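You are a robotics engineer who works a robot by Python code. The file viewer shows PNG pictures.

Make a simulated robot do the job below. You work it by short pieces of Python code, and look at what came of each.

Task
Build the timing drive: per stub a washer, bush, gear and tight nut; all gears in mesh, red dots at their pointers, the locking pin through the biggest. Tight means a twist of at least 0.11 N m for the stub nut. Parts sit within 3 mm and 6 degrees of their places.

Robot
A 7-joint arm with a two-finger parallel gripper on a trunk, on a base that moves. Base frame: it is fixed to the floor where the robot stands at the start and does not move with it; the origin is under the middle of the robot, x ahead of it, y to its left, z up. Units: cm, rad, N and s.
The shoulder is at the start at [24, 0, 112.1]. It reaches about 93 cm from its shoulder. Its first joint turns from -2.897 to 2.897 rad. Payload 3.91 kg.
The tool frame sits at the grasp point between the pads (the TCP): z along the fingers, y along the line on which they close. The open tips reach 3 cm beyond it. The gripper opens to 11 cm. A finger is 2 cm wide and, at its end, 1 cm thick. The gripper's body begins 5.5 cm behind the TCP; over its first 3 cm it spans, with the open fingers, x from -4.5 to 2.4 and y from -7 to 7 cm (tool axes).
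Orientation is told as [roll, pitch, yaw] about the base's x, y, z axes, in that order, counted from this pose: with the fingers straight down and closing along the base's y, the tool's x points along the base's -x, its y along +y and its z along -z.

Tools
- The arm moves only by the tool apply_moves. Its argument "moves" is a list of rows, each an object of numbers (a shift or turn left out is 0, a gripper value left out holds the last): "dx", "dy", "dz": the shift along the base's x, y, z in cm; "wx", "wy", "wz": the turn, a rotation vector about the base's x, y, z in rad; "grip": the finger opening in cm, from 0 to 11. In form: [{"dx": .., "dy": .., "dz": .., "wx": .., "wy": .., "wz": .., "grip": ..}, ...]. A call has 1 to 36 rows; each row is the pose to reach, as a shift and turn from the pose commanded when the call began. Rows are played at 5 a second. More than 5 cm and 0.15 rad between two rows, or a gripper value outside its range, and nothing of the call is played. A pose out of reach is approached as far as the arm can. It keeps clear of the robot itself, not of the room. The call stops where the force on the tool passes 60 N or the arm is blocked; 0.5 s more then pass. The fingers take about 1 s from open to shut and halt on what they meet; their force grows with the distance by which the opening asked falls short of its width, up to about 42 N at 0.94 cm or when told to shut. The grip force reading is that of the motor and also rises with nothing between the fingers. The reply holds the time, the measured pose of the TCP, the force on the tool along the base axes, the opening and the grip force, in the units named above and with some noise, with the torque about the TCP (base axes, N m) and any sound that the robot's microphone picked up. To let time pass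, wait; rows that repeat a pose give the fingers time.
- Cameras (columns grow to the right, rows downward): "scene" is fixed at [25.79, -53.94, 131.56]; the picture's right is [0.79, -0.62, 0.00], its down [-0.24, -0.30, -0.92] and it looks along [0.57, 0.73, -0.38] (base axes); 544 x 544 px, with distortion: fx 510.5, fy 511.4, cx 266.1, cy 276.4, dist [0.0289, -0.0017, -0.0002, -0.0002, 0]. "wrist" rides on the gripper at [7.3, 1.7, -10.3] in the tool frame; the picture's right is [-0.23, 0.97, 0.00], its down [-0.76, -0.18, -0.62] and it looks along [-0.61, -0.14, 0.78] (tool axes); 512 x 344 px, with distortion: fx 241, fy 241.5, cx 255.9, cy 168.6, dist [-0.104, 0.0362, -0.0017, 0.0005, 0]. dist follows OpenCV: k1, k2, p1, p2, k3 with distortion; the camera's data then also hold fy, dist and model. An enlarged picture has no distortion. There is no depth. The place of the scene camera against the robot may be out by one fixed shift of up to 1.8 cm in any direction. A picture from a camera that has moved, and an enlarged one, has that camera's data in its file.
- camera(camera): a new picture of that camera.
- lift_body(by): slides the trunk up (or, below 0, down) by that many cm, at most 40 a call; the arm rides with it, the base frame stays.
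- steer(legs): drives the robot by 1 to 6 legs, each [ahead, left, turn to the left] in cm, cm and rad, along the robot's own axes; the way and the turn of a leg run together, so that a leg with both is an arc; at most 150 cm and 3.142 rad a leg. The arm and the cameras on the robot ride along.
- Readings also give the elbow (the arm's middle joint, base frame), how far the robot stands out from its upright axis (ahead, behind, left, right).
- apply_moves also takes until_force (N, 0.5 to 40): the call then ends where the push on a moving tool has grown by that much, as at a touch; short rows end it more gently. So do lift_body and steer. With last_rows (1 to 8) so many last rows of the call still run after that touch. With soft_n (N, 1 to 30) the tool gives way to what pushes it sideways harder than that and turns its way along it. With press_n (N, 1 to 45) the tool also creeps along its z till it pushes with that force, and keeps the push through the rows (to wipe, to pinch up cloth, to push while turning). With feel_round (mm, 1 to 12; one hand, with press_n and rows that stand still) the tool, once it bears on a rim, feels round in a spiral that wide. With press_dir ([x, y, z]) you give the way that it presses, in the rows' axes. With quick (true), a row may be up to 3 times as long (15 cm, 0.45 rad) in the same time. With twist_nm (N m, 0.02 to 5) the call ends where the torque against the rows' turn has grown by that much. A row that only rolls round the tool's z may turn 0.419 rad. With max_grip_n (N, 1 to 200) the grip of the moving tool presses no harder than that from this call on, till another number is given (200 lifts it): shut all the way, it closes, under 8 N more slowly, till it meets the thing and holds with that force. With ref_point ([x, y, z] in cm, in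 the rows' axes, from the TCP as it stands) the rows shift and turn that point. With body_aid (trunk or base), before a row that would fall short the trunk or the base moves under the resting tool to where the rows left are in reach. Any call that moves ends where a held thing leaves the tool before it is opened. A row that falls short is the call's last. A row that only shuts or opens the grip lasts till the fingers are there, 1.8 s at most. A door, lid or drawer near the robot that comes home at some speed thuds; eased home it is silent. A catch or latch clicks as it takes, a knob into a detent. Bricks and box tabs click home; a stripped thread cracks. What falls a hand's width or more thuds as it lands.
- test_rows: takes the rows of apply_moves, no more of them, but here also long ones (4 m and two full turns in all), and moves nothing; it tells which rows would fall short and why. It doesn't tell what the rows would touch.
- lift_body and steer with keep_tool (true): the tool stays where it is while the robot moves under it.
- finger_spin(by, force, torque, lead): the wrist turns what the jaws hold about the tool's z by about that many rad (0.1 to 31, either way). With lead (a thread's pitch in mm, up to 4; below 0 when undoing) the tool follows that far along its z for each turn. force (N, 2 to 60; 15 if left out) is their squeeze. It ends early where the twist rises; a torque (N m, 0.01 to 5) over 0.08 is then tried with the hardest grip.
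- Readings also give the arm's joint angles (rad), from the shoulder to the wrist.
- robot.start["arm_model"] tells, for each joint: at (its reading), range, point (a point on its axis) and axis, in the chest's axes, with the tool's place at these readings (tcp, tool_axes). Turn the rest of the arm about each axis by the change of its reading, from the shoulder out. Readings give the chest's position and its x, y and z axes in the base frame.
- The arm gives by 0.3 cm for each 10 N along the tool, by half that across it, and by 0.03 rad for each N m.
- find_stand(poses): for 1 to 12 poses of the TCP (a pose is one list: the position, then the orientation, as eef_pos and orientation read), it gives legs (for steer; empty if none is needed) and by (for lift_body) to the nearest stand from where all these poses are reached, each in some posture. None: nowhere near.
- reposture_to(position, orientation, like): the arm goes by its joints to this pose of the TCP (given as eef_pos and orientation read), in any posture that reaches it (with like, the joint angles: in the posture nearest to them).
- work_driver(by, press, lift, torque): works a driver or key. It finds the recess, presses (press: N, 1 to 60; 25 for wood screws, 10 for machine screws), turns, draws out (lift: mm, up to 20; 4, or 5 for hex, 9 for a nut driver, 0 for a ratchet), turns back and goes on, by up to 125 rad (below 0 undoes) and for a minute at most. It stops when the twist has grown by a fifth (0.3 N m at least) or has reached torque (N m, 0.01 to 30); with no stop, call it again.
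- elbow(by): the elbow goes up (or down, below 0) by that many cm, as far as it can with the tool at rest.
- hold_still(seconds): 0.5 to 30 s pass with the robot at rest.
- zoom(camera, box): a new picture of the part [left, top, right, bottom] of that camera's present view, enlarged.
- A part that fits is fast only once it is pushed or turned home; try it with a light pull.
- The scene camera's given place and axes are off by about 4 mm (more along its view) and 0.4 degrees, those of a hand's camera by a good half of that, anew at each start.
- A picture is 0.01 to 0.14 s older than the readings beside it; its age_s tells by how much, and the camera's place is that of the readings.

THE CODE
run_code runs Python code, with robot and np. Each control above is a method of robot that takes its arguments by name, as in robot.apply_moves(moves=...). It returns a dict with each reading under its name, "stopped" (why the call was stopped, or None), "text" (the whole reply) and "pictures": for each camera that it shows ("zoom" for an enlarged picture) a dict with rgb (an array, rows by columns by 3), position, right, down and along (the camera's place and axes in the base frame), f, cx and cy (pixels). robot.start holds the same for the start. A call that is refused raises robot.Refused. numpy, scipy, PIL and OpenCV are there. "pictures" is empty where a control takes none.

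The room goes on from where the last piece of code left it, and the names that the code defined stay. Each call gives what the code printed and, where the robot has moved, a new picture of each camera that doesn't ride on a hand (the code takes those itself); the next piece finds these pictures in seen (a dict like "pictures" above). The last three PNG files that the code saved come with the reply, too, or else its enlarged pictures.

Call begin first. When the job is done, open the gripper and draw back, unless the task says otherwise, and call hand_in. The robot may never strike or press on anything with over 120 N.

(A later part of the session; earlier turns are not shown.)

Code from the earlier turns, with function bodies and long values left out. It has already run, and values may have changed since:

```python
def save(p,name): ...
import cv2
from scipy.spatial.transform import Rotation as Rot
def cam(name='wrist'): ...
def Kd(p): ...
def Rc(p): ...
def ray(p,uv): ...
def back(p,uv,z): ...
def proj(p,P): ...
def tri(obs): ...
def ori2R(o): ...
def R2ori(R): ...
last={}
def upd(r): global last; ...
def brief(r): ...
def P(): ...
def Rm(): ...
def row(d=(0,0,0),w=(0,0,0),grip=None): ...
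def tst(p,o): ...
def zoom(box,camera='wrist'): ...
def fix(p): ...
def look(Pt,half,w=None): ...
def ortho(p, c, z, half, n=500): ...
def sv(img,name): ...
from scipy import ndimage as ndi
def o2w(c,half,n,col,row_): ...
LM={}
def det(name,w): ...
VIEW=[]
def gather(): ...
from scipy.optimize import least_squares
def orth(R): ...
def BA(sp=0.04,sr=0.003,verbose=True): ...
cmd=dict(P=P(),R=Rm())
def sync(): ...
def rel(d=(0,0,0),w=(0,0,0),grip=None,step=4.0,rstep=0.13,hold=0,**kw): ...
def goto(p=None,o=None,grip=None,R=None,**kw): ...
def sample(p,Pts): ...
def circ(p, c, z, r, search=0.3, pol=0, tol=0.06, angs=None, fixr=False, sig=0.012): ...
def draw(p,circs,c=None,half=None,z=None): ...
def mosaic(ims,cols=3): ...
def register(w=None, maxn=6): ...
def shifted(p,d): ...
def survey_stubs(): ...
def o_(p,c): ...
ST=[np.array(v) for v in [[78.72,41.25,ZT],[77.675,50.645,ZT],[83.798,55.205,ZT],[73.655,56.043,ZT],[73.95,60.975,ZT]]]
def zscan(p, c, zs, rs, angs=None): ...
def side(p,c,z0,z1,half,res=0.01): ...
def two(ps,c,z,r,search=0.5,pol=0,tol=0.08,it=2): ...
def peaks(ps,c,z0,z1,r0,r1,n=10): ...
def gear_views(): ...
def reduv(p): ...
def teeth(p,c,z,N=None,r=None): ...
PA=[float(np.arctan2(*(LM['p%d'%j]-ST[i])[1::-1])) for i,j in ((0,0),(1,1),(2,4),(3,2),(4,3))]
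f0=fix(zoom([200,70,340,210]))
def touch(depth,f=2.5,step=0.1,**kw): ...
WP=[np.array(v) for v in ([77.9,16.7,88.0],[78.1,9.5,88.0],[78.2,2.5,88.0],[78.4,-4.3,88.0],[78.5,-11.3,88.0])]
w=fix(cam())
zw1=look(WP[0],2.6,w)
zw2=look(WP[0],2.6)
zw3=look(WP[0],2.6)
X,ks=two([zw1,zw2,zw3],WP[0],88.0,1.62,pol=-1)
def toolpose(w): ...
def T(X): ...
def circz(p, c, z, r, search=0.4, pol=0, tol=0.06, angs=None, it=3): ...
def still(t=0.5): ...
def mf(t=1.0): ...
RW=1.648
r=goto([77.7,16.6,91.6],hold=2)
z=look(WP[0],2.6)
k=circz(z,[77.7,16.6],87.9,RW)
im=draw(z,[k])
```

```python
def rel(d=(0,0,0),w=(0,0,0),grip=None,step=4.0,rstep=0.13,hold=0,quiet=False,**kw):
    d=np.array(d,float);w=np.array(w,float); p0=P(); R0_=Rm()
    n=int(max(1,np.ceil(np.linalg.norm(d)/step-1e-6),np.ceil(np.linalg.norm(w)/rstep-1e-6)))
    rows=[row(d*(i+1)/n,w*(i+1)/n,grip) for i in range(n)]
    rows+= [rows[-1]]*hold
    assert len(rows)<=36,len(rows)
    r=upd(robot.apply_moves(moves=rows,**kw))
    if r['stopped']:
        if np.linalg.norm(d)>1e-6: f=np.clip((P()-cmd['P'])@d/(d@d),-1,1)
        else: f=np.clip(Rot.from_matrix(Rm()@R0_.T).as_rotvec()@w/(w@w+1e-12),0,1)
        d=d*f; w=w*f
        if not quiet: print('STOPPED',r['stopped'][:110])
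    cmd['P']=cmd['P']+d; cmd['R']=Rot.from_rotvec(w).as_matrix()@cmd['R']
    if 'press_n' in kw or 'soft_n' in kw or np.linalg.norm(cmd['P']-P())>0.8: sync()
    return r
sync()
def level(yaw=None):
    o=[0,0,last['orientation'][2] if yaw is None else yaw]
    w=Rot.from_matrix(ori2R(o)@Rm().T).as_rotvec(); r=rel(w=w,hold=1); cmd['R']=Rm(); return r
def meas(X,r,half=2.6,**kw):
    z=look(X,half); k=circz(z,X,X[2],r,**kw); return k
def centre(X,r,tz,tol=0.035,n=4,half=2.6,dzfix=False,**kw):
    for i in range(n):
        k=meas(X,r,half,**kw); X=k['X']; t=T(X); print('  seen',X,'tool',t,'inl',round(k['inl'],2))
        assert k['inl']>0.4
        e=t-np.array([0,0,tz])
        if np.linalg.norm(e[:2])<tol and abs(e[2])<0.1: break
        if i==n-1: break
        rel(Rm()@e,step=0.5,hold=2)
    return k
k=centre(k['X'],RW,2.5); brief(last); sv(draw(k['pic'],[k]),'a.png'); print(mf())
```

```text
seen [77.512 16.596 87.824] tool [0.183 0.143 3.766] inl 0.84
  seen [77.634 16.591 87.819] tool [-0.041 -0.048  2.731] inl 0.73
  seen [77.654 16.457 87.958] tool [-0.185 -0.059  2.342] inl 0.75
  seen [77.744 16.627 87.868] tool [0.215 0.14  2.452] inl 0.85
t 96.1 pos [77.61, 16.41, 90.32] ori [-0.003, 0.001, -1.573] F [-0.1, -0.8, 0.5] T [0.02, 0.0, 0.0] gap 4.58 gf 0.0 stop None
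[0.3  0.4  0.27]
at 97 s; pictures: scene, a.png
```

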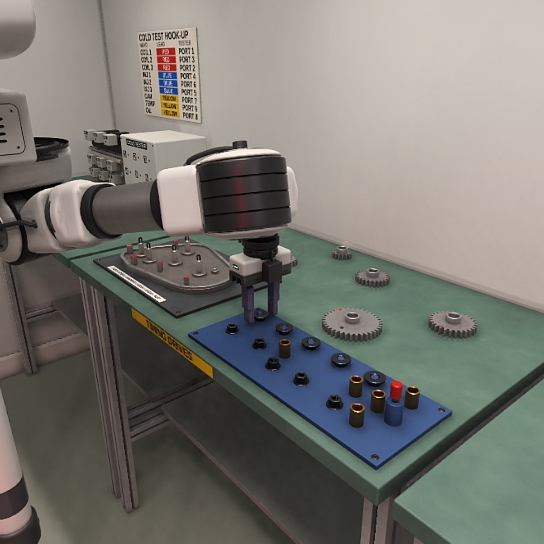

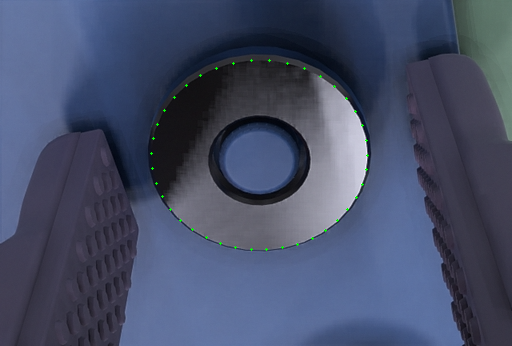

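```python
rel([0,0,1.5],hold=2)
X=k['X'].copy(); LOG=[]; acc=np.zeros(3)
def logit(d):
    kk=meas(X,RW,2.6,search=0.5); rr=kk['X']-P()
    LOG.append((acc.copy(),P(),-rr,np.array(last['orientation']),np.array(last['joint angles'])))
    a=LOG[0]; b=LOG[-1]
    print(np.array(d),'cmd',b[0]-a[0],'read',b[1]-a[1],'true',b[2]-a[2],'ori',b[3]-a[3],'q',(b[4]-a[4])*1000,round(kk['inl'],2))
logit([0,0,0.])
for d in [[0,0,0]]+[[0,.1,0]]*3+[[0,-.1,0]]*4+[[0,.03,0]]*3+[[.1,0,0]]*3+[[-.1,0,0]]*3+[[0,0,.2]]*2+[[0,0,-.2]]*3:
    rel(d,hold=2); acc+=d; logit(d)
sv(draw(k['pic'],[k]),'a.png')
```

```text
[0. 0. 0.] cmd [0. 0. 0.] read [0. 0. 0.] true [0. 0. 0.] ori [0. 0. 0.] q [0. 0. 0. 0. 0. 0. 0.] 0.81
[0 0 0] cmd [0. 0. 0.] read [ 0.    0.02 -0.01] true [ 0.009  0.02  -0.027] ori [0. 0. 0.] q [ 0. -1.  0.  0.  0.  0.  2.] 0.83
[0.  0.1 0. ] cmd [0.  0.1 0. ] read [0.01 0.18 0.05] true [0.078 0.255 0.046] ori [0. 0. 0.] q [-3. -1.  0.  0.  0.  0.  5.] 0.84
[0.  0.1 0. ] cmd [0.  0.2 0. ] read [0.01 0.17 0.05] true [0.089 0.248 0.047] ori [0. 0. 0.] q [-3. -1.  0.  0.  0.  0.  5.] 0.82
[0.  0.1 0. ] cmd [0.  0.3 0. ] read [-0.03  0.24  0.  ] true [0.06  0.249 0.072] ori [0. 0. 0.] q [-5.  0.  0.  2.  0.  0. 10.] 0.85
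[ 0.  -0.1  0. ] cmd [0.  0.2 0. ] read [ 0.15  0.22 -0.11] true [ 0.158  0.277 -0.041] ori [0. 0. 0.] q [-5. -1.  0. -2.  0.  0.  7.] 0.84
[ 0.  -0.1  0. ] cmd [0.  0.1 0. ] read [-0.04  0.19 -0.05] true [0.073 0.106 0.071] ori [0. 0. 0.] q [-2. -1.  0.  0.  0.  0.  5.] 0.82
[ 0.  -0.1  0. ] cmd [0. 0. 0.] read [ 0.01 -0.07  0.01] true [ 0.182 -0.006  0.059] ori [0. 0. 0.] q [ 0. -1.  0.  0.  0.  0.  0.] 0.82
[ 0.  -0.1  0. ] cmd [ 0.  -0.1  0. ] read [-0.1  -0.11 -0.03] true [-0.033 -0.096 -0.01 ] ori [0. 0. 0.] q [ 4. -1.  0.  2.  0.  0. -2.] 0.83
[0.   0.03 0.  ] cmd [ 0.   -0.07  0.  ] read [-0.1  -0.11 -0.03] true [-0.033 -0.095 -0.012] ori [0. 0. 0.] q [4. 0. 0. 2. 0. 0. 0.] 0.84
[0.   0.03 0.  ] cmd [ 0.   -0.04  0.  ] read [-0.1  -0.11 -0.03] true [-0.032 -0.096 -0.013] ori [0. 0. 0.] q [ 4. -1.  0.  2.  0.  0.  0.] 0.84
[0.   0.03 0.  ] cmd [ 0.   -0.01  0.  ] read [ 0.06  0.06 -0.04] true [0.025 0.241 0.01 ] ori [0. 0. 0.] q [ 0. -1.  0.  0.  0.  0.  0.] 0.82
[0.1 0.  0. ] cmd [ 0.1  -0.01  0.  ] read [ 0.21  0.04 -0.06] true [0.328 0.114 0.061] ori [0. 0. 0.] q [-3. -1.  0. -5.  0.  0.  0.] 0.78
[0.1 0.  0. ] cmd [ 0.2  -0.01  0.  ] read [ 0.21  0.04 -0.06] true [0.319 0.109 0.061] ori [0. 0. 0.] q [-2. -1.  0. -5.  0.  0.  0.] 0.8
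[0.1 0.  0. ] cmd [ 0.3  -0.01  0.  ] read [ 0.4   0.07 -0.01] true [0.493 0.132 0.107] ori [0. 0. 0.] q [-5. -1. -2. -9.  0.  0. -2.] 0.81
[-0.1  0.   0. ] cmd [ 0.2  -0.01  0.  ] read [ 0.28 -0.1  -0.03] true [0.389 0.008 0.1  ] ori [0. 0. 0.] q [-2. -1. -2. -7.  0.  0. -4.] 0.8
[-0.1  0.   0. ] cmd [ 0.1  -0.01  0.  ] read [ 0.09  0.04 -0.13] true [-0.002  0.192  0.08 ] ori [0. 0. 0.] q [-2. -1.  0. -3.  0.  0.  2.] 0.8
[-0.1  0.   0. ] cmd [ 0.   -0.01  0.  ] read [-0.03 -0.01  0.  ] true [0.12  0.032 0.061] ori [0. 0. 0.] q [ 2.  0.  0.  2.  0. -2.  2.] 0.82
[0.  0.  0.2] cmd [ 0.   -0.01  0.2 ] read [0.   0.09 0.13] true [0.077 0.189 0.212] ori [0. 0. 0.] q [2. 2. 5. 2. 5. 2. 0.] 0.82
[0.  0.  0.2] cmd [ 0.   -0.01  0.4 ] read [-0.07  0.01  0.29] true [-0.02   0.049  0.411] ori [0. 0. 0.] q [ 4.  4. 10.  2. 10.  4. -2.] 0.85
[ 0.   0.  -0.2] cmd [ 0.   -0.01  0.2 ] read [0.04 0.02 0.14] true [0.113 0.061 0.232] ori [0. 0. 0.] q [2. 2. 5. 2. 5. 2. 0.] 0.83
[ 0.   0.  -0.2] cmd [ 0.   -0.01  0.  ] read [-0.01 -0.01 -0.13] true [0.1   0.04  0.011] ori [0. 0. 0.] q [ 2.  0.  0.  2.  0. -2.  2.] 0.84
[ 0.   0.  -0.2] cmd [ 0.   -0.01 -0.2 ] read [ 0.    0.   -0.26] true [ 0.108  0.102 -0.206] ori [0. 0. 0.] q [ 0. -3. -5.  2. -5. -3.  3.] 0.83
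at 113 s; pictures: scene, a.png
```

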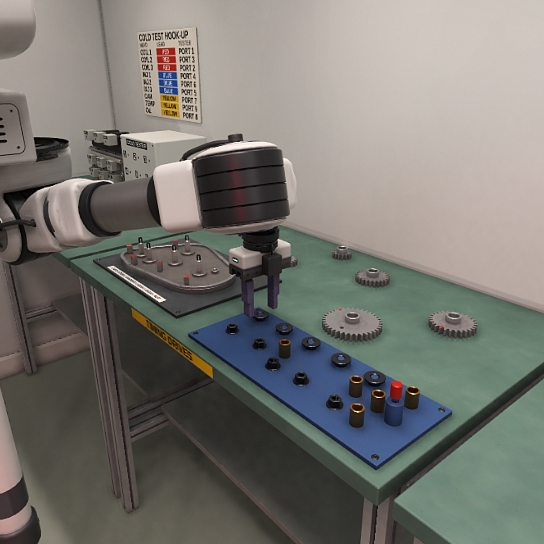

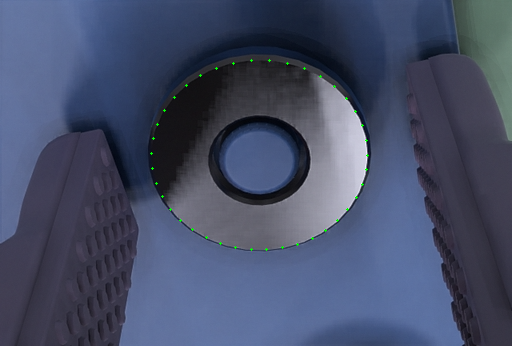

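```python
rng=np.random.default_rng(0)
def servo(errf,tol=0.05,ztol=0.12,n=8,step=0.6,verbose=True):
    # errf() gives the move still needed (base axes); the arm sits on a lattice, so average and dither
    tg=[]
    for i in range(n):
        e=errf(); 
        if verbose: print('   err',e)
        if np.linalg.norm(e[:2])<tol*(1+0.12*i) and abs(e[2])<ztol: return e
        if i==n-1: break
        if np.linalg.norm(e)>0.6: tg=[]
        tg.append(cmd['P']+e); t=np.mean(tg[-5:],0)
        d=t-cmd['P']
        if np.linalg.norm(d)<0.06: d=d+0.5*e+rng.normal(0,0.025,3)
        rel(d,step=step,hold=2)
    return e
st={}
def centre(X,r,tz,tol=0.05,half=2.6,toff=(0,0),ztol=0.12,**kw):
    st['X']=np.array(X,float)
    def f():
        k=meas(st['X'],r,half,**kw); assert k is not None and k['inl']>0.4,k and k['inl']
        st['X']=k['X']; st['k']=k
        return Rm()@(T(k['X'])-np.array([toff[0],toff[1],tz]))
    servo(f,tol,ztol); return st['k']
k=centre(X,RW,2.5)
f0=mf(); r=rel(grip=2.5,hold=3,max_grip_n=20); brief(r); print(f0,mf())
k=meas(k['X'],RW); print(T(k['X']),k['inl']); im1=draw(k['pic'],[k])
r=rel([0,0,1.5],step=0.3); brief(r); r=rel([0,0,4]); brief(r)
k=meas(P()-[0,0,2.5],RW); print(T(k['X']),k['inl']); sv(mosaic([im1,draw(k['pic'],[k]),zoom([225,260,305,340],'scene')['rgb']]),'a.png')
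```

```text
err [-0.075  0.128 -1.284]
   err [ 0.144  0.064 -0.087]
   err [-0.136  0.113 -0.06 ]
   err [-0.124  0.119 -0.061]
   err [0.022 0.007 0.189]
   err [-0.069 -0.059 -0.085]
   err [0.041 0.035 0.212]
   err [-0.021 -0.244  0.085]
t 121.8 pos [77.51, 16.73, 90.35] ori [-0.003, 0.001, -1.573] F [0.2, -0.3, -0.4] T [-0.01, 0.01, -0.02] gap 3.29 gf 20.0 stop None
[ 0.05 -0.06 -0.03] [ 0.09 -0.2  -0.11]
[-0.16  -0.093  2.466] 0.8166666666666667
t 124.1 pos [77.52, 16.65, 91.89] ori [-0.003, 0.001, -1.572] F [0.6, -0.2, -0.3] T [-0.06, 0.0, 0.0] gap 3.29 gf 19.8 stop None
t 124.8 pos [77.53, 16.72, 95.87] ori [-0.003, 0.001, -1.572] F [-0.5, 0.5, -0.3] T [-0.01, 0.03, 0.01] gap 3.29 gf 20.2 stop None
[-0.018 -0.028  2.421] 0.85
at 125 s; pictures: scene, a.png
```

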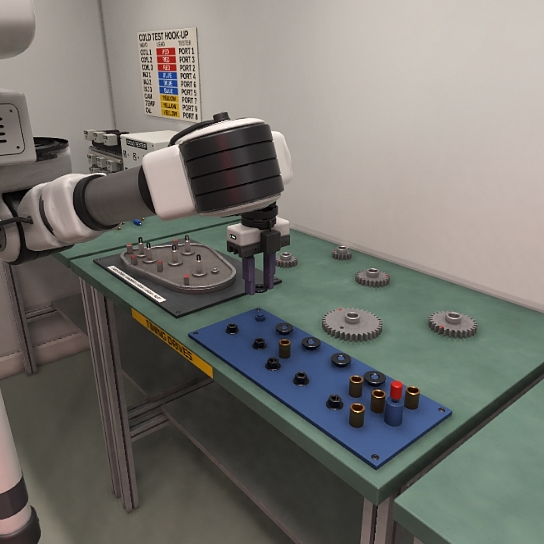

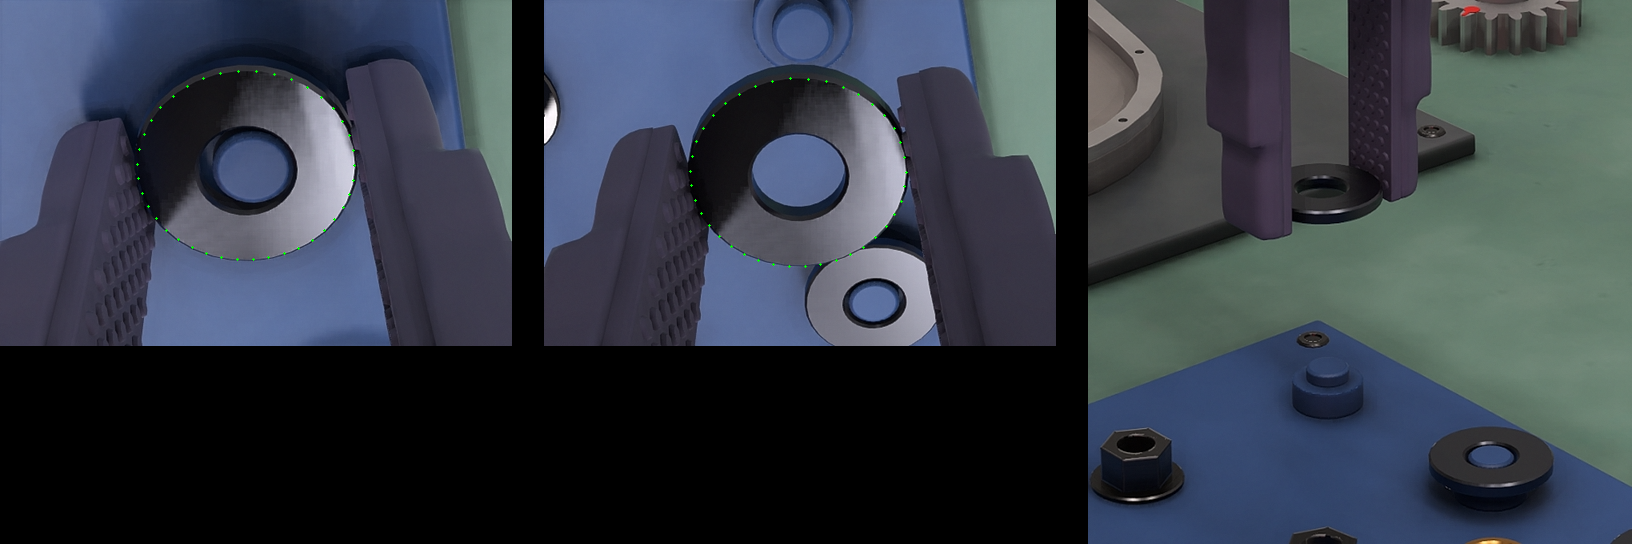

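```python
for v in VIEW:
    raw=v['w']['raw']; R=ori2R(v['ori']); print((np.array(raw['position'])-v['pos'])@R, Rot.from_matrix(R.T@orth(Rc(raw))).as_rotvec())
for d in ([0,0,.1],[0,.1,0],[.1,0,0],[0,0,-.1],[0,-.1,0],[-.1,0,0]):
    rel(d,hold=2); kk=meas(P()-[0,0,2.5],RW); p=kk['pic']
    print(T(p['raw']['position']),'washer in cam',(kk['X']-p['position'])@Rc(p),last['chest position'])
sv(draw(kk['pic'],[kk]),'a.png')
```

```text
[  7.334   1.745 -10.24 ] [-0.48  -0.599  1.725]
[  7.35    1.801 -10.326] [-0.475 -0.603  1.724]
[  7.386   1.682 -10.423] [-0.479 -0.602  1.723]
[  7.487   1.627 -10.398] [-0.478 -0.601  1.723]
[  7.35    1.759 -10.344] [-0.481 -0.602  1.725]
[  7.358   1.66  -10.448] [-0.479 -0.602  1.722]
[  7.136   1.666 -10.386] [-0.479 -0.604  1.724]
[  7.266   1.387 -10.425] [-0.479 -0.606  1.724]
[  7.294   1.737 -10.285] [-0.479 -0.607  1.723]
[  7.35    1.56  -10.311] [-0.477 -0.604  1.722]
[  7.343   1.769 -10.44 ] washer in cam [ 0.16  -2.067 14.624] [31.0, 21.85, 112.16]
[  7.182   1.7   -10.28 ] washer in cam [ 0.158 -2.068 14.622] [31.0, 21.85, 112.16]
[  7.472   1.57  -10.169] washer in cam [ 0.161 -2.068 14.633] [31.0, 21.85, 112.16]
[  7.472   1.57  -10.159] washer in cam [ 0.161 -2.068 14.635] [31.0, 21.85, 112.16]
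[  7.252   1.661 -10.119] washer in cam [ 0.159 -2.069 14.632] [31.0, 21.85, 112.16]
[  7.182   1.59  -10.289] washer in cam [ 0.16  -2.068 14.635] [31.0, 21.85, 112.16]
at 129 s; pictures: scene, a.png
```

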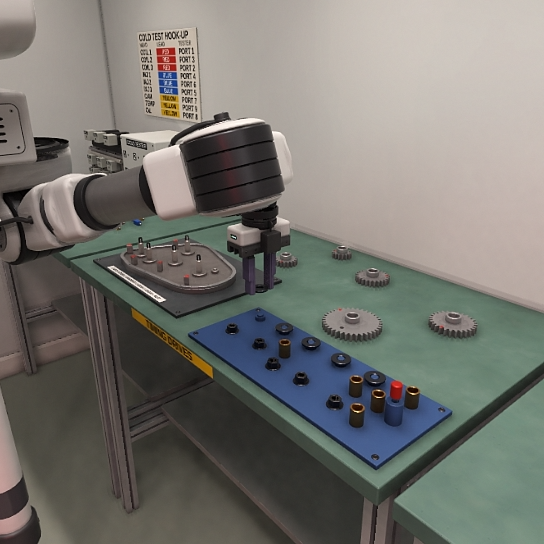

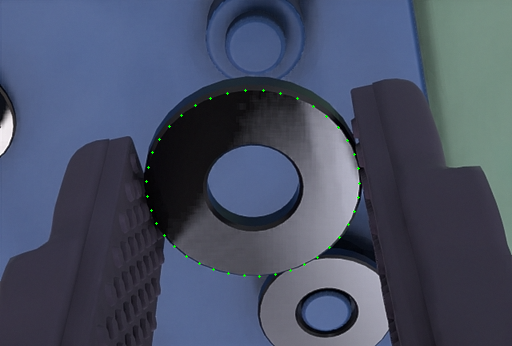

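```python
HS=[]
for v in VIEW:
    raw=v['w']['raw']; R=ori2R(v['ori']); HS.append(np.r_[(np.array(raw['position'])-v['pos'])@R, Rot.from_matrix(R.T@orth(Rc(raw))).as_rotvec()])
_cam=cam
def cam(name='wrist'):
    p=robot.camera(camera=name)['pictures'][name]
    if name=='wrist':
        h=np.r_[T0(p['position']),Rot.from_matrix(Rm().T@orth(Rc(p))).as_rotvec()]
        if np.abs(h-HS[-1])[:3].max()>0.03 and np.abs(h-np.mean(HS,0))[:3].max()<0.5: HS.append(h)
    return p
def T0(X): return (np.array(X)-P())@Rm()
CT=np.array([7.32,1.67,-10.32]); CR=Rot.from_rotvec(np.mean(HS,0)[3:]).as_matrix()
def tool(p):
    raw=p.get('raw',p); R=orth(Rc(raw))@CR.T; return np.array(raw['position'])-R@CT,R
def T(X,p):
    Pp,R=tool(p); return (np.array(X)-Pp)@R
held=T(kk['X'],kk['pic']); print('held',held)
r=goto([81,12,96],hold=2)
X=np.array([77.9,9.5,87.9]); LOG=[]; acc=np.zeros(3)
def logit(d):
    kk=meas(X,RW,2.6,search=0.5); t=T(kk['X'],kk['pic']); tr=-ori2R([0,0,-1.5708])@t
    LOG.append((acc.copy(),P(),tr))
    a=LOG[0]; b=LOG[-1]
    print(np.array(d),'cmd',b[0]-a[0],'read',b[1]-a[1],'true',b[2]-a[2],round(kk['inl'],2)); return kk
kk=logit([0,0,0.]); X=kk['X']
for d in [[0,.1,0]]*3+[[0,-.1,0]]*4+[[0,.03,0]]*3+[[.1,0,0]]*3+[[-.1,0,0]]*3+[[0,0,.2]]*2+[[0,0,-.2]]*3:
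    rel(d,hold=2); acc+=d; kk=logit(d)
sv(draw(kk['pic'],[kk]),'a.png'); print(len(HS),np.mean(HS,0))
```

```text
held [-0.085 -0.035  2.424]
[0. 0. 0.] cmd [0. 0. 0.] read [0. 0. 0.] true [0. 0. 0.] 0.42
[0.  0.1 0. ] cmd [0.  0.1 0. ] read [0.07 0.13 0.07] true [-0.012  0.109 -0.091] 0.38
[0.  0.1 0. ] cmd [0.  0.2 0. ] read [0.07 0.26 0.12] true [-0.018  0.268 -0.067] 0.39
[0.  0.1 0. ] cmd [0.  0.3 0. ] read [0.07 0.25 0.12] true [-0.011  0.269 -0.053] 0.38
[ 0.  -0.1  0. ] cmd [0.  0.2 0. ] read [0.07 0.25 0.12] true [-0.011  0.268 -0.056] 0.38
[ 0.  -0.1  0. ] cmd [0.  0.1 0. ] read [0.06 0.18 0.11] true [0.044 0.166 0.055] 0.4
[ 0.  -0.1  0. ] cmd [0. 0. 0.] read [-0.14  0.14  0.19] true [-0.084  0.013 -0.042] 0.41
[ 0.  -0.1  0. ] cmd [ 0.  -0.1  0. ] read [0.   0.09 0.13] true [0.041 0.003 0.062] 0.44
[0.   0.03 0.  ] cmd [ 0.   -0.07  0.  ] read [0.   0.09 0.13] true [0.041 0.004 0.065] 0.43
[0.   0.03 0.  ] cmd [ 0.   -0.04  0.  ] read [0.   0.09 0.13] true [0.045 0.008 0.077] 0.43
[0.   0.03 0.  ] cmd [ 0.   -0.01  0.  ] read [0.   0.09 0.13] true [ 0.037 -0.002  0.054] 0.44
[0.1 0.  0. ] cmd [ 0.1  -0.01  0.  ] read [0.07 0.17 0.17] true [0.111 0.088 0.075] 0.41
[0.1 0.  0. ] cmd [ 0.2  -0.01  0.  ] read [0.07 0.15 0.19] true [0.22  0.059 0.142] 0.49
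[0.1 0.  0. ] cmd [ 0.3  -0.01  0.  ] read [0.31 0.17 0.16] true [0.319 0.029 0.016] 0.52
[-0.1  0.   0. ] cmd [ 0.2  -0.01  0.  ] read [ 0.16 -0.03  0.01] true [0.199 0.031 0.068] 0.44
[-0.1  0.   0. ] cmd [ 0.1  -0.01  0.  ] read [0.08 0.14 0.04] true [0.141 0.114 0.111] 0.41
[-0.1  0.   0. ] cmd [ 0.   -0.01  0.  ] read [-0.05  0.05 -0.02] true [-0.101 -0.047 -0.232] 0.42
[0.  0.  0.2] cmd [ 0.   -0.01  0.2 ] read [-0.07  0.09  0.21] true [-0.006  0.084  0.285] 0.39
[0.  0.  0.2] cmd [ 0.   -0.01  0.4 ] read [-0.11 -0.05  0.49] true [-0.007  0.081  0.489] 0.41
[ 0.   0.  -0.2] cmd [ 0.   -0.01  0.2 ] read [-0.1   0.12  0.28] true [-0.011  0.063  0.23 ] 0.39
[ 0.   0.  -0.2] cmd [ 0.   -0.01  0.  ] read [-0.08  0.03  0.1 ] true [-0.016  0.057 -0.01 ] 0.38
[ 0.   0.  -0.2] cmd [ 0.   -0.01 -0.2 ] read [-0.01  0.11 -0.13] true [-0.032  0.022 -0.21 ] 0.39
27 [  7.365   1.666 -10.313  -0.479  -0.603   1.724]
at 145 s; pictures: scene, a.png
```

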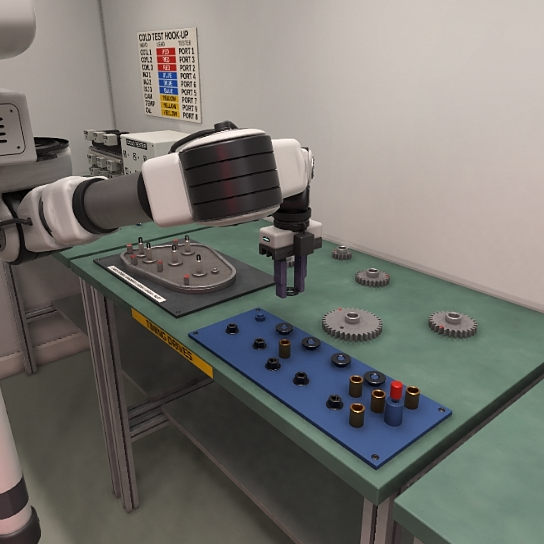

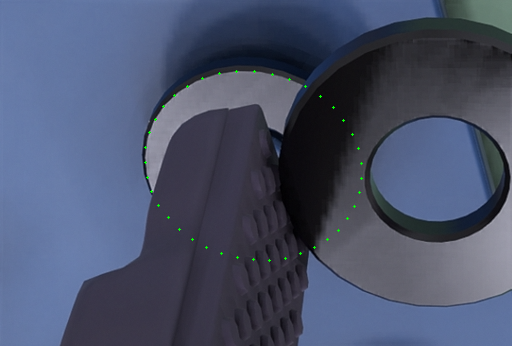

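```python
CT=np.array([7.34,1.67,-10.31])
def occluded(w,X,gap,extra=0.0):
    # is the sight line blocked by fingers, held part or the gripper's body?
    o=T(w['position'],w); t=T(X,w)
    for zz_ in np.linspace(-5,3,17):
        q=o+(t-o)*(zz_-o[2])/(t[2]-o[2])
        if abs(q[0])<1.25 and abs(q[1])<gap/2+(1.8 if zz_<0.3 else 1.3) and (abs(q[1])>gap/2-0.25 or (extra>0 and zz_>1)): return True
        if zz_>1 and np.hypot(q[0],q[1])<extra: return True
    q=o+(t-o)*(-5.5-o[2])/(t[2]-o[2])
    return q[0]<2.7 and abs(q[1])<7.3
OFF=[np.zeros(3)]
def locate(maxn=6,extra=0.0,verbose=True,skip=()):
    w=fix(cam()); ob=[]
    c=[n for n in LM if n not in skip and not occluded(w,LM[n],last['finger_gap'],extra)]
    c=[n for n in c if (LM[n]-w['position'])@w['along']>5 and 12<proj(w,LM[n])[0]<500 and 12<proj(w,LM[n])[1]<235]
    c.sort(key=lambda n:np.linalg.norm(LM[n]-w['position']))
    for n in c:
        X=LM[n]; LM[n]=X+OFF[0]*[1,1,1]
        try: d=det(n,w)
        finally: LM[n]=X
        if d is None or (n[0]=='p' and not 0.82<d['area']<0.90): continue
        v=d['Xw']-w['position']; ob.append((n,v/np.linalg.norm(v)))
        if len(ob)>=maxn: break
    assert len(ob)>=2,ob
    def res(x):
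        R=Rot.from_rotvec(x[3:]).as_matrix(); out=[]
        for n,v in ob:
            u=LM[n]-(w['position']+x[:3]); u/=np.linalg.norm(u); out.append((R@v-u)/0.0003)
        return np.r_[np.concatenate(out),(x[:3]+OFF[0])/0.15,x[3:]/0.003]
    so=least_squares(res,np.r_[-OFF[0],0,0,0],loss='soft_l1',f_scale=2); x=so.x
    R=Rot.from_rotvec(x[3:]).as_matrix()
    f=lambda X: w['position']+x[:3]+(np.array(X)-w['position'])@R.T
    Pp,Rt=tool(w); rr=np.abs(res(x)[:-6]).max()
    if verbose: print('   loc',[n for n,_ in ob],'shift',x[:3],'rot',x[3:]*1000,'maxres',round(rr,1))
    return dict(P=f(Pp),R=R@Rt,f=f,Rc=R,x=x,w=w,res=rr,n=len(ob))
def regpic(p,L):
    q=dict(p); q['position']=L['f'](p['position'])
    for k_ in ('right','down','along'): q[k_]=L['Rc']@p[k_]
    return q
held=T(kk['X'],kk['pic'])*0+np.array([-0.085,-0.035,2.424])
goto([80,20,100],[0,0,-1.2]); r=goto([ST[0][0],ST[0][1],100],[0,0,-0.4]); r=goto([ST[0][0],ST[0][1],96.3],hold=2); brief(r)
k=meas(P()-[0,0,2.45],RW); held=T(k['X'],k['pic']); print('held',held,k['inl'])
L=locate(extra=1.9); print('washer at',L['P']+L['R']@held,'stub',ST[0],R2ori(L['R']))
z=regpic(look(ST[0]-[0,0,1.5],3.2),L)
sv(mosaic([draw(k['pic'],[k]),draw(z,[dict(c=ST[0],r=0.4),dict(c=ST[0]-[0,0,4.2],r=1.79)]),L['w']['rgb']]),'a.png')
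```

```text
t 149.1 pos [79.13, 41.43, 96.54] ori [0.0, 0.0, -0.404] F [0.4, -0.5, 0.2] T [0.01, 0.01, 0.02] gap 3.22 gf 19.6 stop None
held [ 0.309 -0.017  2.931] 0.6666666666666666
   loc ['p0', 's4', 's2', 's3', 's1', 's0'] shift [-0.047  0.017  0.015] rot [0.037 0.708 0.215] maxres 0.7
washer at [78.781 41.54  93.581] stub [78.79 41.28 92.72] [-0.001 -0.001 -0.403]
at 149 s; pictures: scene, a.png
```

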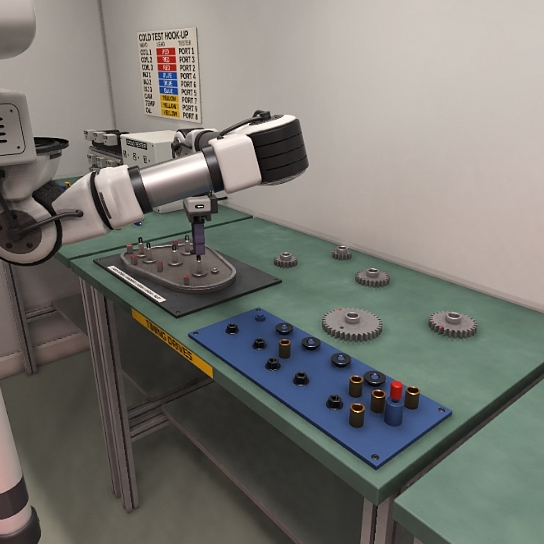

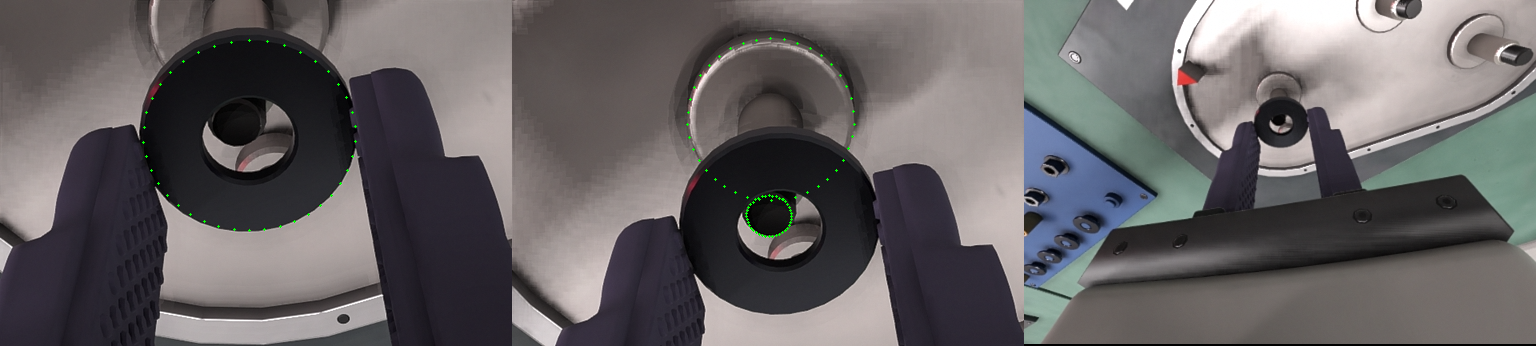

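```python
s=cam('scene'); u=proj(s,P()-[0,0,3]); print(u)
a=zoom([u[0]-25,u[1]-25,u[0]+25,u[1]+25],'scene')
k=meas(P()-[0,0,2.9],RW); print(T(k['X'],k['pic']),k['inl'])
sv(mosaic([a['rgb'],np.clip(np.asarray(k['pic']['rgb']).astype(float)*2.5,0,255).astype(np.uint8)],2),'a.png')
```

```text
[191.832 247.993]
[ 0.309 -0.018  2.932] 0.6833333333333333
at 149 s; pictures: a.png
```

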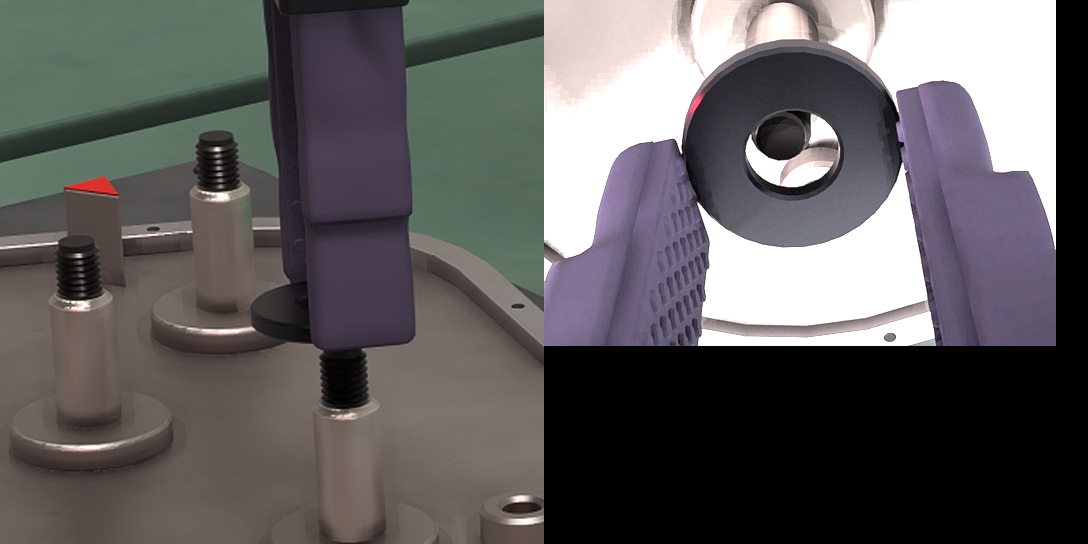

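```python
def fitrev(p,X0,edges,ax0=(0,0),free='xyz',search=(0.25,0.12,0.05,0.03),gap=None,tiltsd=0.05,zsd=0.5,verbose=False):
    # edges: (r,h,side,pol) side: 'all','near','far' as seen from the camera; pol 0 any, +1 brighter outside
    img=np.log(np.asarray(p['rgb']).astype(np.float32)+12); img=ndi.gaussian_filter(img,(0.8,0.8,0))
    x=np.r_[X0,ax0]; x0=x.copy(); a=np.linspace(0,2*np.pi,96,endpoint=False)
    v=p['position'][:2]-x[:2]; a0=np.arctan2(v[1],v[0])
    Ls=[]
    for r,h,sd,pol in edges:
        c=np.cos(a-a0); m={'all':c>-2,'near':c>0.15,'far':c<-0.15}[sd]
        Ls.append(np.c_[r*np.cos(a[m]),r*np.sin(a[m]),np.full(m.sum(),h),np.cos(a[m]),np.sin(a[m]),np.full(m.sum(),pol)])
    A=np.concatenate(Ls)
    def pts(x,B): return x[:3]+B@Rot.from_rotvec([x[3],x[4],0]).as_matrix().T
    if gap is not None:
        keep=[]
        o=T(p['position'],p)
        for t in T(pts(x,A[:,:3]),p):
            zs_=np.linspace(-5,min(t[2],3.0),14); q=o+(t-o)*((zs_-o[2])/(t[2]-o[2]))[:,None]
            keep.append(not np.any((np.abs(q[:,0])<1.12)&(np.abs(q[:,1])>gap/2-0.12)&(np.abs(q[:,1])<gap/2+np.where(q[:,2]<0.2,1.7,1.15))))
        A=A[np.array(keep)]
    sc=p['f']/((x[:3]-p['position'])@p['along'])
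    for s_ in search:
        uv=proj(p,pts(x,A[:,:3])); tg=proj(p,pts(x,A[:,:3]+0.01*np.c_[-A[:,4],A[:,3],0*A[:,3]]))-uv; n=np.c_[tg[:,1],-tg[:,0]]; n/=np.linalg.norm(n,axis=1)[:,None]
        ou=proj(p,pts(x,A[:,:3]+0.01*np.c_[A[:,3],A[:,4],0*A[:,3]]))-uv; n*=np.sign((n*ou).sum(1))[:,None]
        t=np.arange(-s_*sc-1,s_*sc+1.01,0.25); Q=uv[:,None,:]+t[None,:,None]*n[:,None,:]
        I=np.stack([ndi.map_coordinates(img[...,c],[Q[...,1],Q[...,0]],order=1,mode='nearest') for c in range(3)],-1)
        g=np.gradient(I,axis=1); gm=np.sqrt((g*g).mean(-1)); gs=g.mean(-1)*A[:,5:6]; g=np.where(A[:,5:6]==0,gm,gs)
        j=g.argmax(1); stg=g.max(1); ok=(j>0)&(j<len(t)-1)&(stg>0.004)&(uv[:,0]>2)&(uv[:,0]<img.shape[1]-3)&(uv[:,1]>2)&(uv[:,1]<img.shape[0]-3); E=Q[np.arange(len(A)),j]
        f=lambda x:np.r_[((proj(p,pts(x,A[ok,:3]))-E[ok])*n[ok]).sum(1),(x[3:]-x0[3:])/tiltsd,(x[2]-x0[2])/zsd]
        x=least_squares(f,x,loss='cauchy',f_scale=max(0.5,s_*sc/8)).x
    e=f(x)[:-3]
    return dict(X=x[:3],tilt=x[3:],inl=float((np.abs(e)<1.0).sum()/len(A)),uv=proj(p,pts(x,A[:,:3])),pic=p,t=T(x[:3],p),axis=Rot.from_rotvec([x[3],x[4],0]).as_matrix()[:,2])
def drawf(k,gain=1.0):
    im=np.ascontiguousarray(np.clip(np.asarray(k['pic']['rgb']).astype(float)*gain,0,255).astype(np.uint8))
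    for u in k['uv']: cv2.circle(im,(int(round(u[0])),int(round(u[1]))),0,(0,255,0),-1)
    return im
WE=[(1.7,-0.05,'far',0),(1.7,-0.25,'near',0),(0.75,-0.05,'near',0),(0.75,-0.25,'far',0)]
def heldfit(E,t0,half=2.6,**kw):
    w=fix(cam()); Pp,R=tool(w); X=Pp+R@np.array(t0); z=look(X,half,w)
    k=fitrev(z,X,E,gap=last['finger_gap'],**kw); print('   held',k['t'],'tilt',k['tilt'],'inl',round(k['inl'],2),'gap',last['finger_gap'],last['gripper_force']); return k
k1=heldfit(WE,[0.5,0,2.45]); still(3); k2=heldfit(WE,k1['t'])
Pp,R=tool(kk['pic']); k0=fitrev(kk['pic'],Pp+R@np.array([-0.085,-0.035,2.424]),WE,gap=3.29); print(k0['t'],k0['tilt'],k0['inl'])
sv(mosaic([drawf(k1,2),drawf(k2,2),drawf(k0)]),'a.png')
```

```text
held [ 0.333 -0.022  2.943] tilt [-0.048 -0.   ] inl 0.5 gap 3.22 19.6
   held [ 0.334 -0.02   2.944] tilt [-0.049 -0.001] inl 0.49 gap 3.22 19.8
[0.253 0.094 1.8  ] [ 0.009 -0.112] 0.4423076923076923
at 152 s; pictures: scene, a.png
```

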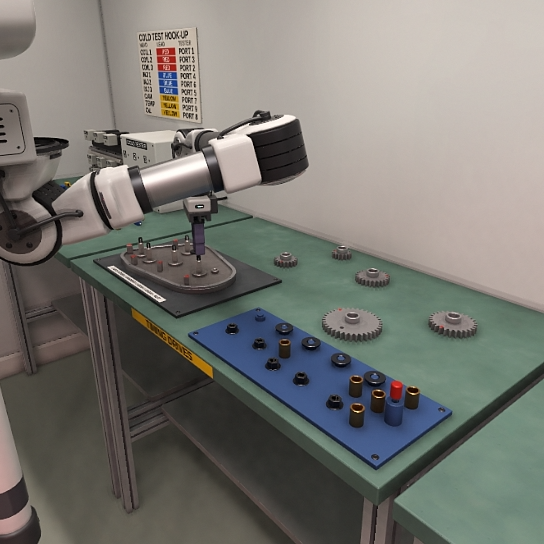

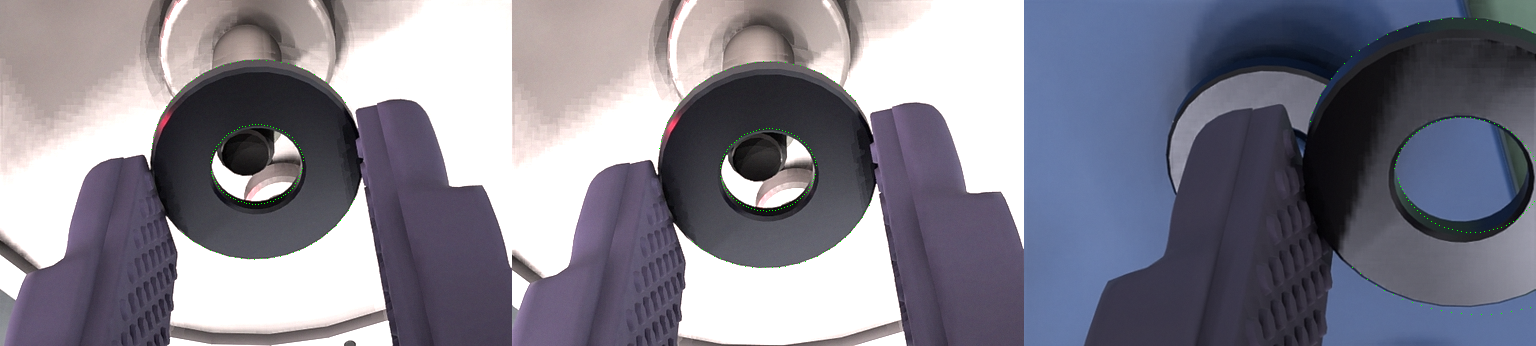

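```python
held=k2['t']
def aim(tgt,held,extra,tol=0.05,n=5,ztol=0.15,**kw):
    def f():
        L=locate(extra=extra,verbose=False,**kw); st['L']=L
        return np.array(tgt)-(L['P']+L['R']@held)
    return servo(f,tol,ztol,n=n)
aim(np.r_[ST[0][:2],93.4],held,1.9)
r=rel([0,0,-1.2],step=0.2,until_force=3); brief(r)
k=heldfit(WE,held); held=k['t']
L=locate(extra=1.9); print(L['P']+L['R']@held)
s=cam('scene'); u=proj(s,P()-[0,0,3]); a=zoom([u[0]-25,u[1]-25,u[0]+25,u[1]+25],'scene')
sv(mosaic([drawf(k,2),a['rgb']],2),'a.png')
```

```text
err [ 0.043 -0.248 -0.167]
   err [-0.052 -0.047  0.053]
   err [ 0.009  0.039 -0.049]
t 155.0 pos [79.15, 41.17, 95.28] ori [-0.002, 0.0, -0.404] F [0.0, 0.5, 0.1] T [0.05, 0.02, -0.01] gap 3.22 gf 20.2 stop None
   held [-0.09  -0.125  3.707] tilt [-0.214 -0.115] inl 0.54 gap 3.22 20.2
   loc ['p0', 's4', 's2', 's3', 's1'] shift [-0.07  -0.046  0.134] rot [-0.567  1.076  0.73 ] maxres 0.9
[79.114 41.013 91.468]
at 155 s; pictures: scene, a.png
```

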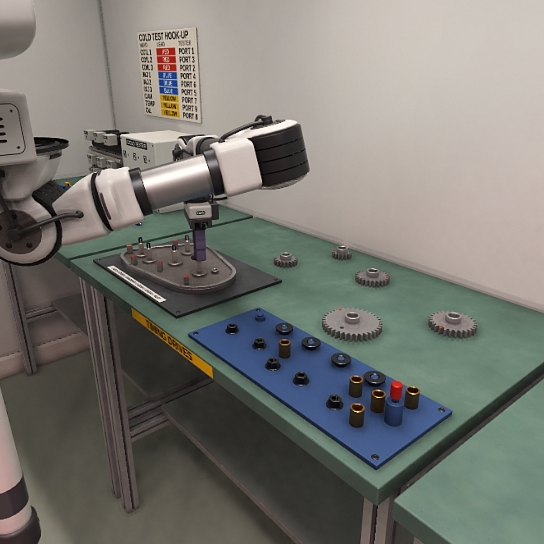

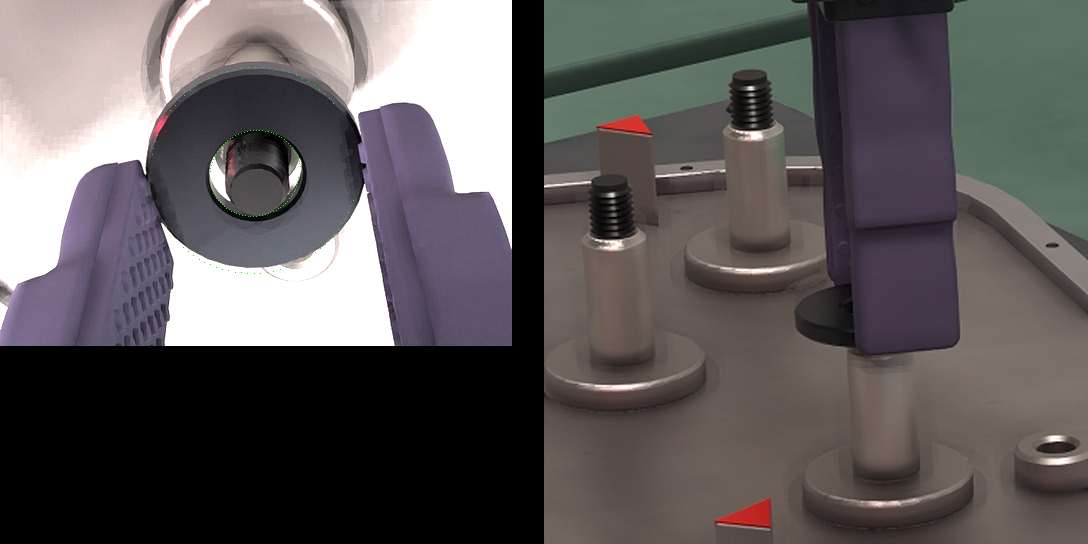

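```python
held=np.array([0.32,-0.02,2.94])
def side_view(X=None,h=25):
    X=P()-[0,0,3] if X is None else X
    u=proj(s,X); return zoom([u[0]-h,u[1]-h,u[0]+h,u[1]+h],'scene')['rgb']
f0=mf()
r=rel([0,0,-1.3],step=0.13,until_force=3); brief(r); print(mf()-f0)
if not r['stopped']:
    r=rel([0,0,-2.2],step=0.15,until_force=3); brief(r); print(mf()-f0)
L=locate(extra=1.9); print(L['P']+L['R']@held)
sv(mosaic([look(P()-[0,0,3],2.6)['rgb'],side_view()],2),'a.png')
```

```text
t 158.5 pos [79.23, 41.14, 93.9] ori [0.001, 0.0, -0.404] F [-0.2, 0.1, -0.6] T [0.03, -0.02, 0.01] gap 3.23 gf 19.4 stop None
[ 0.19  0.52 -0.17]
STOPPED stopped in row 15: the force on the tool changed by as much as was asked; the commanded pose now lies on the r
t 163.3 pos [79.14, 41.17, 91.69] ori [0.0, 0.0, -0.404] F [-0.2, -0.7, 1.3] T [-0.01, 0.0, 0.0] gap 3.23 gf 20.1 stop stopped in row 15: the force on the tool changed by as much as was asked; the commanded pose now lies on the row's line, as far along as the tool got
[-0.19  0.34  0.25]
   loc ['p0', 's4', 's1'] shift [ 0.014 -0.095  0.092] rot [-0.174 -0.993  0.915] maxres 0.4
[78.807 41.264 88.859]
at 164 s; pictures: scene, a.png
```

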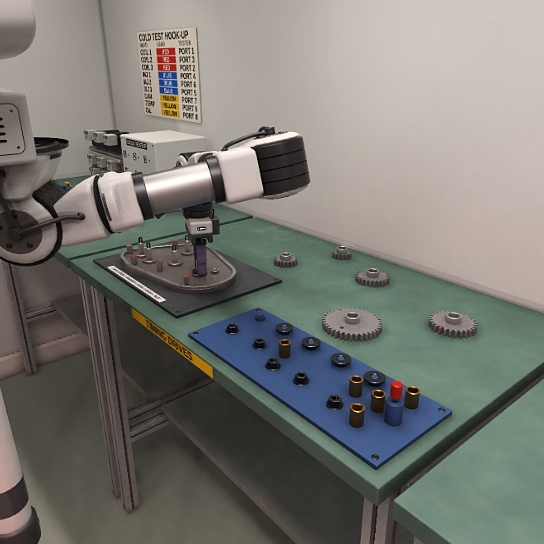

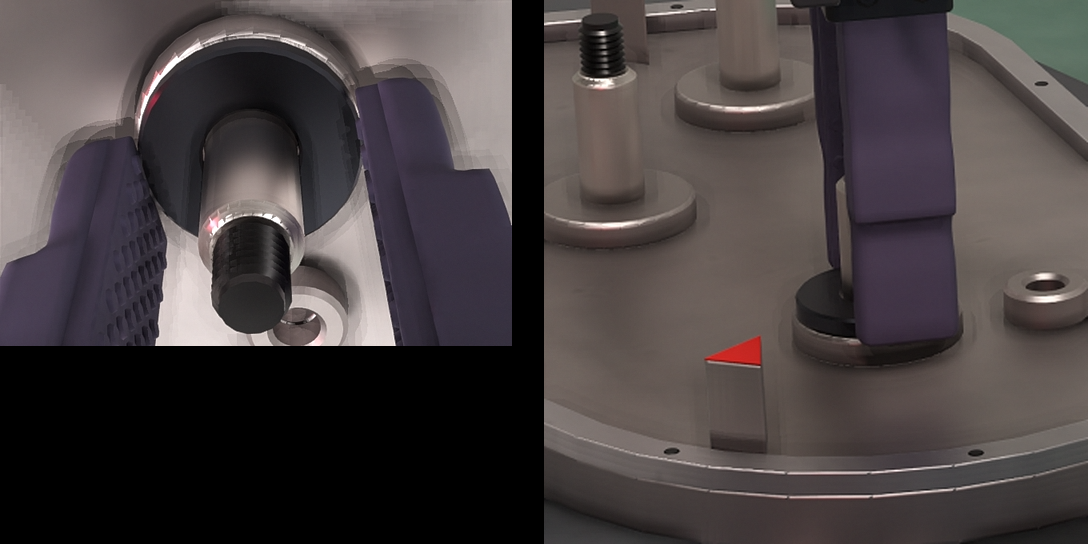

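```python
r=rel(grip=4.2,hold=2); r=rel([0,0,6],step=1.5); brief(r)
L=locate(); z=regpic(look(ST[0]-[0,0,2.5],3.2),L)
peaks([z],ST[0],88.3,89.5,1.4,1.9)
sv(mosaic([z['rgb'],side_view(ST[0]-[0,0,3],18)],2),'a.png')
```

```text
t 166.9 pos [79.01, 41.21, 97.76] ori [0.0, 0.0, -0.401] F [0.0, 0.5, 0.1] T [-0.02, 0.02, 0.02] gap 4.22 gf 0.1 stop None
   loc ['p0', 's4', 's2', 's3', 's1', 's0'] shift [-0.088  0.012  0.025] rot [-1.219  0.073 -0.694] maxres 0.9
[(88.8, 1.72, 0.39), (89.02, 1.65, 0.32), (88.38, 1.7, 0.24), (88.36, 1.89, 0.23), (89.16, 1.83, 0.2), (89.4, 1.89, 0.2), (88.3, 1.75, 0.19), (89.48, 1.78, 0.17), (89.44, 1.48, 0.15), (88.54, 1.51, 0.15)]
at 167 s; pictures: scene, a.png
```

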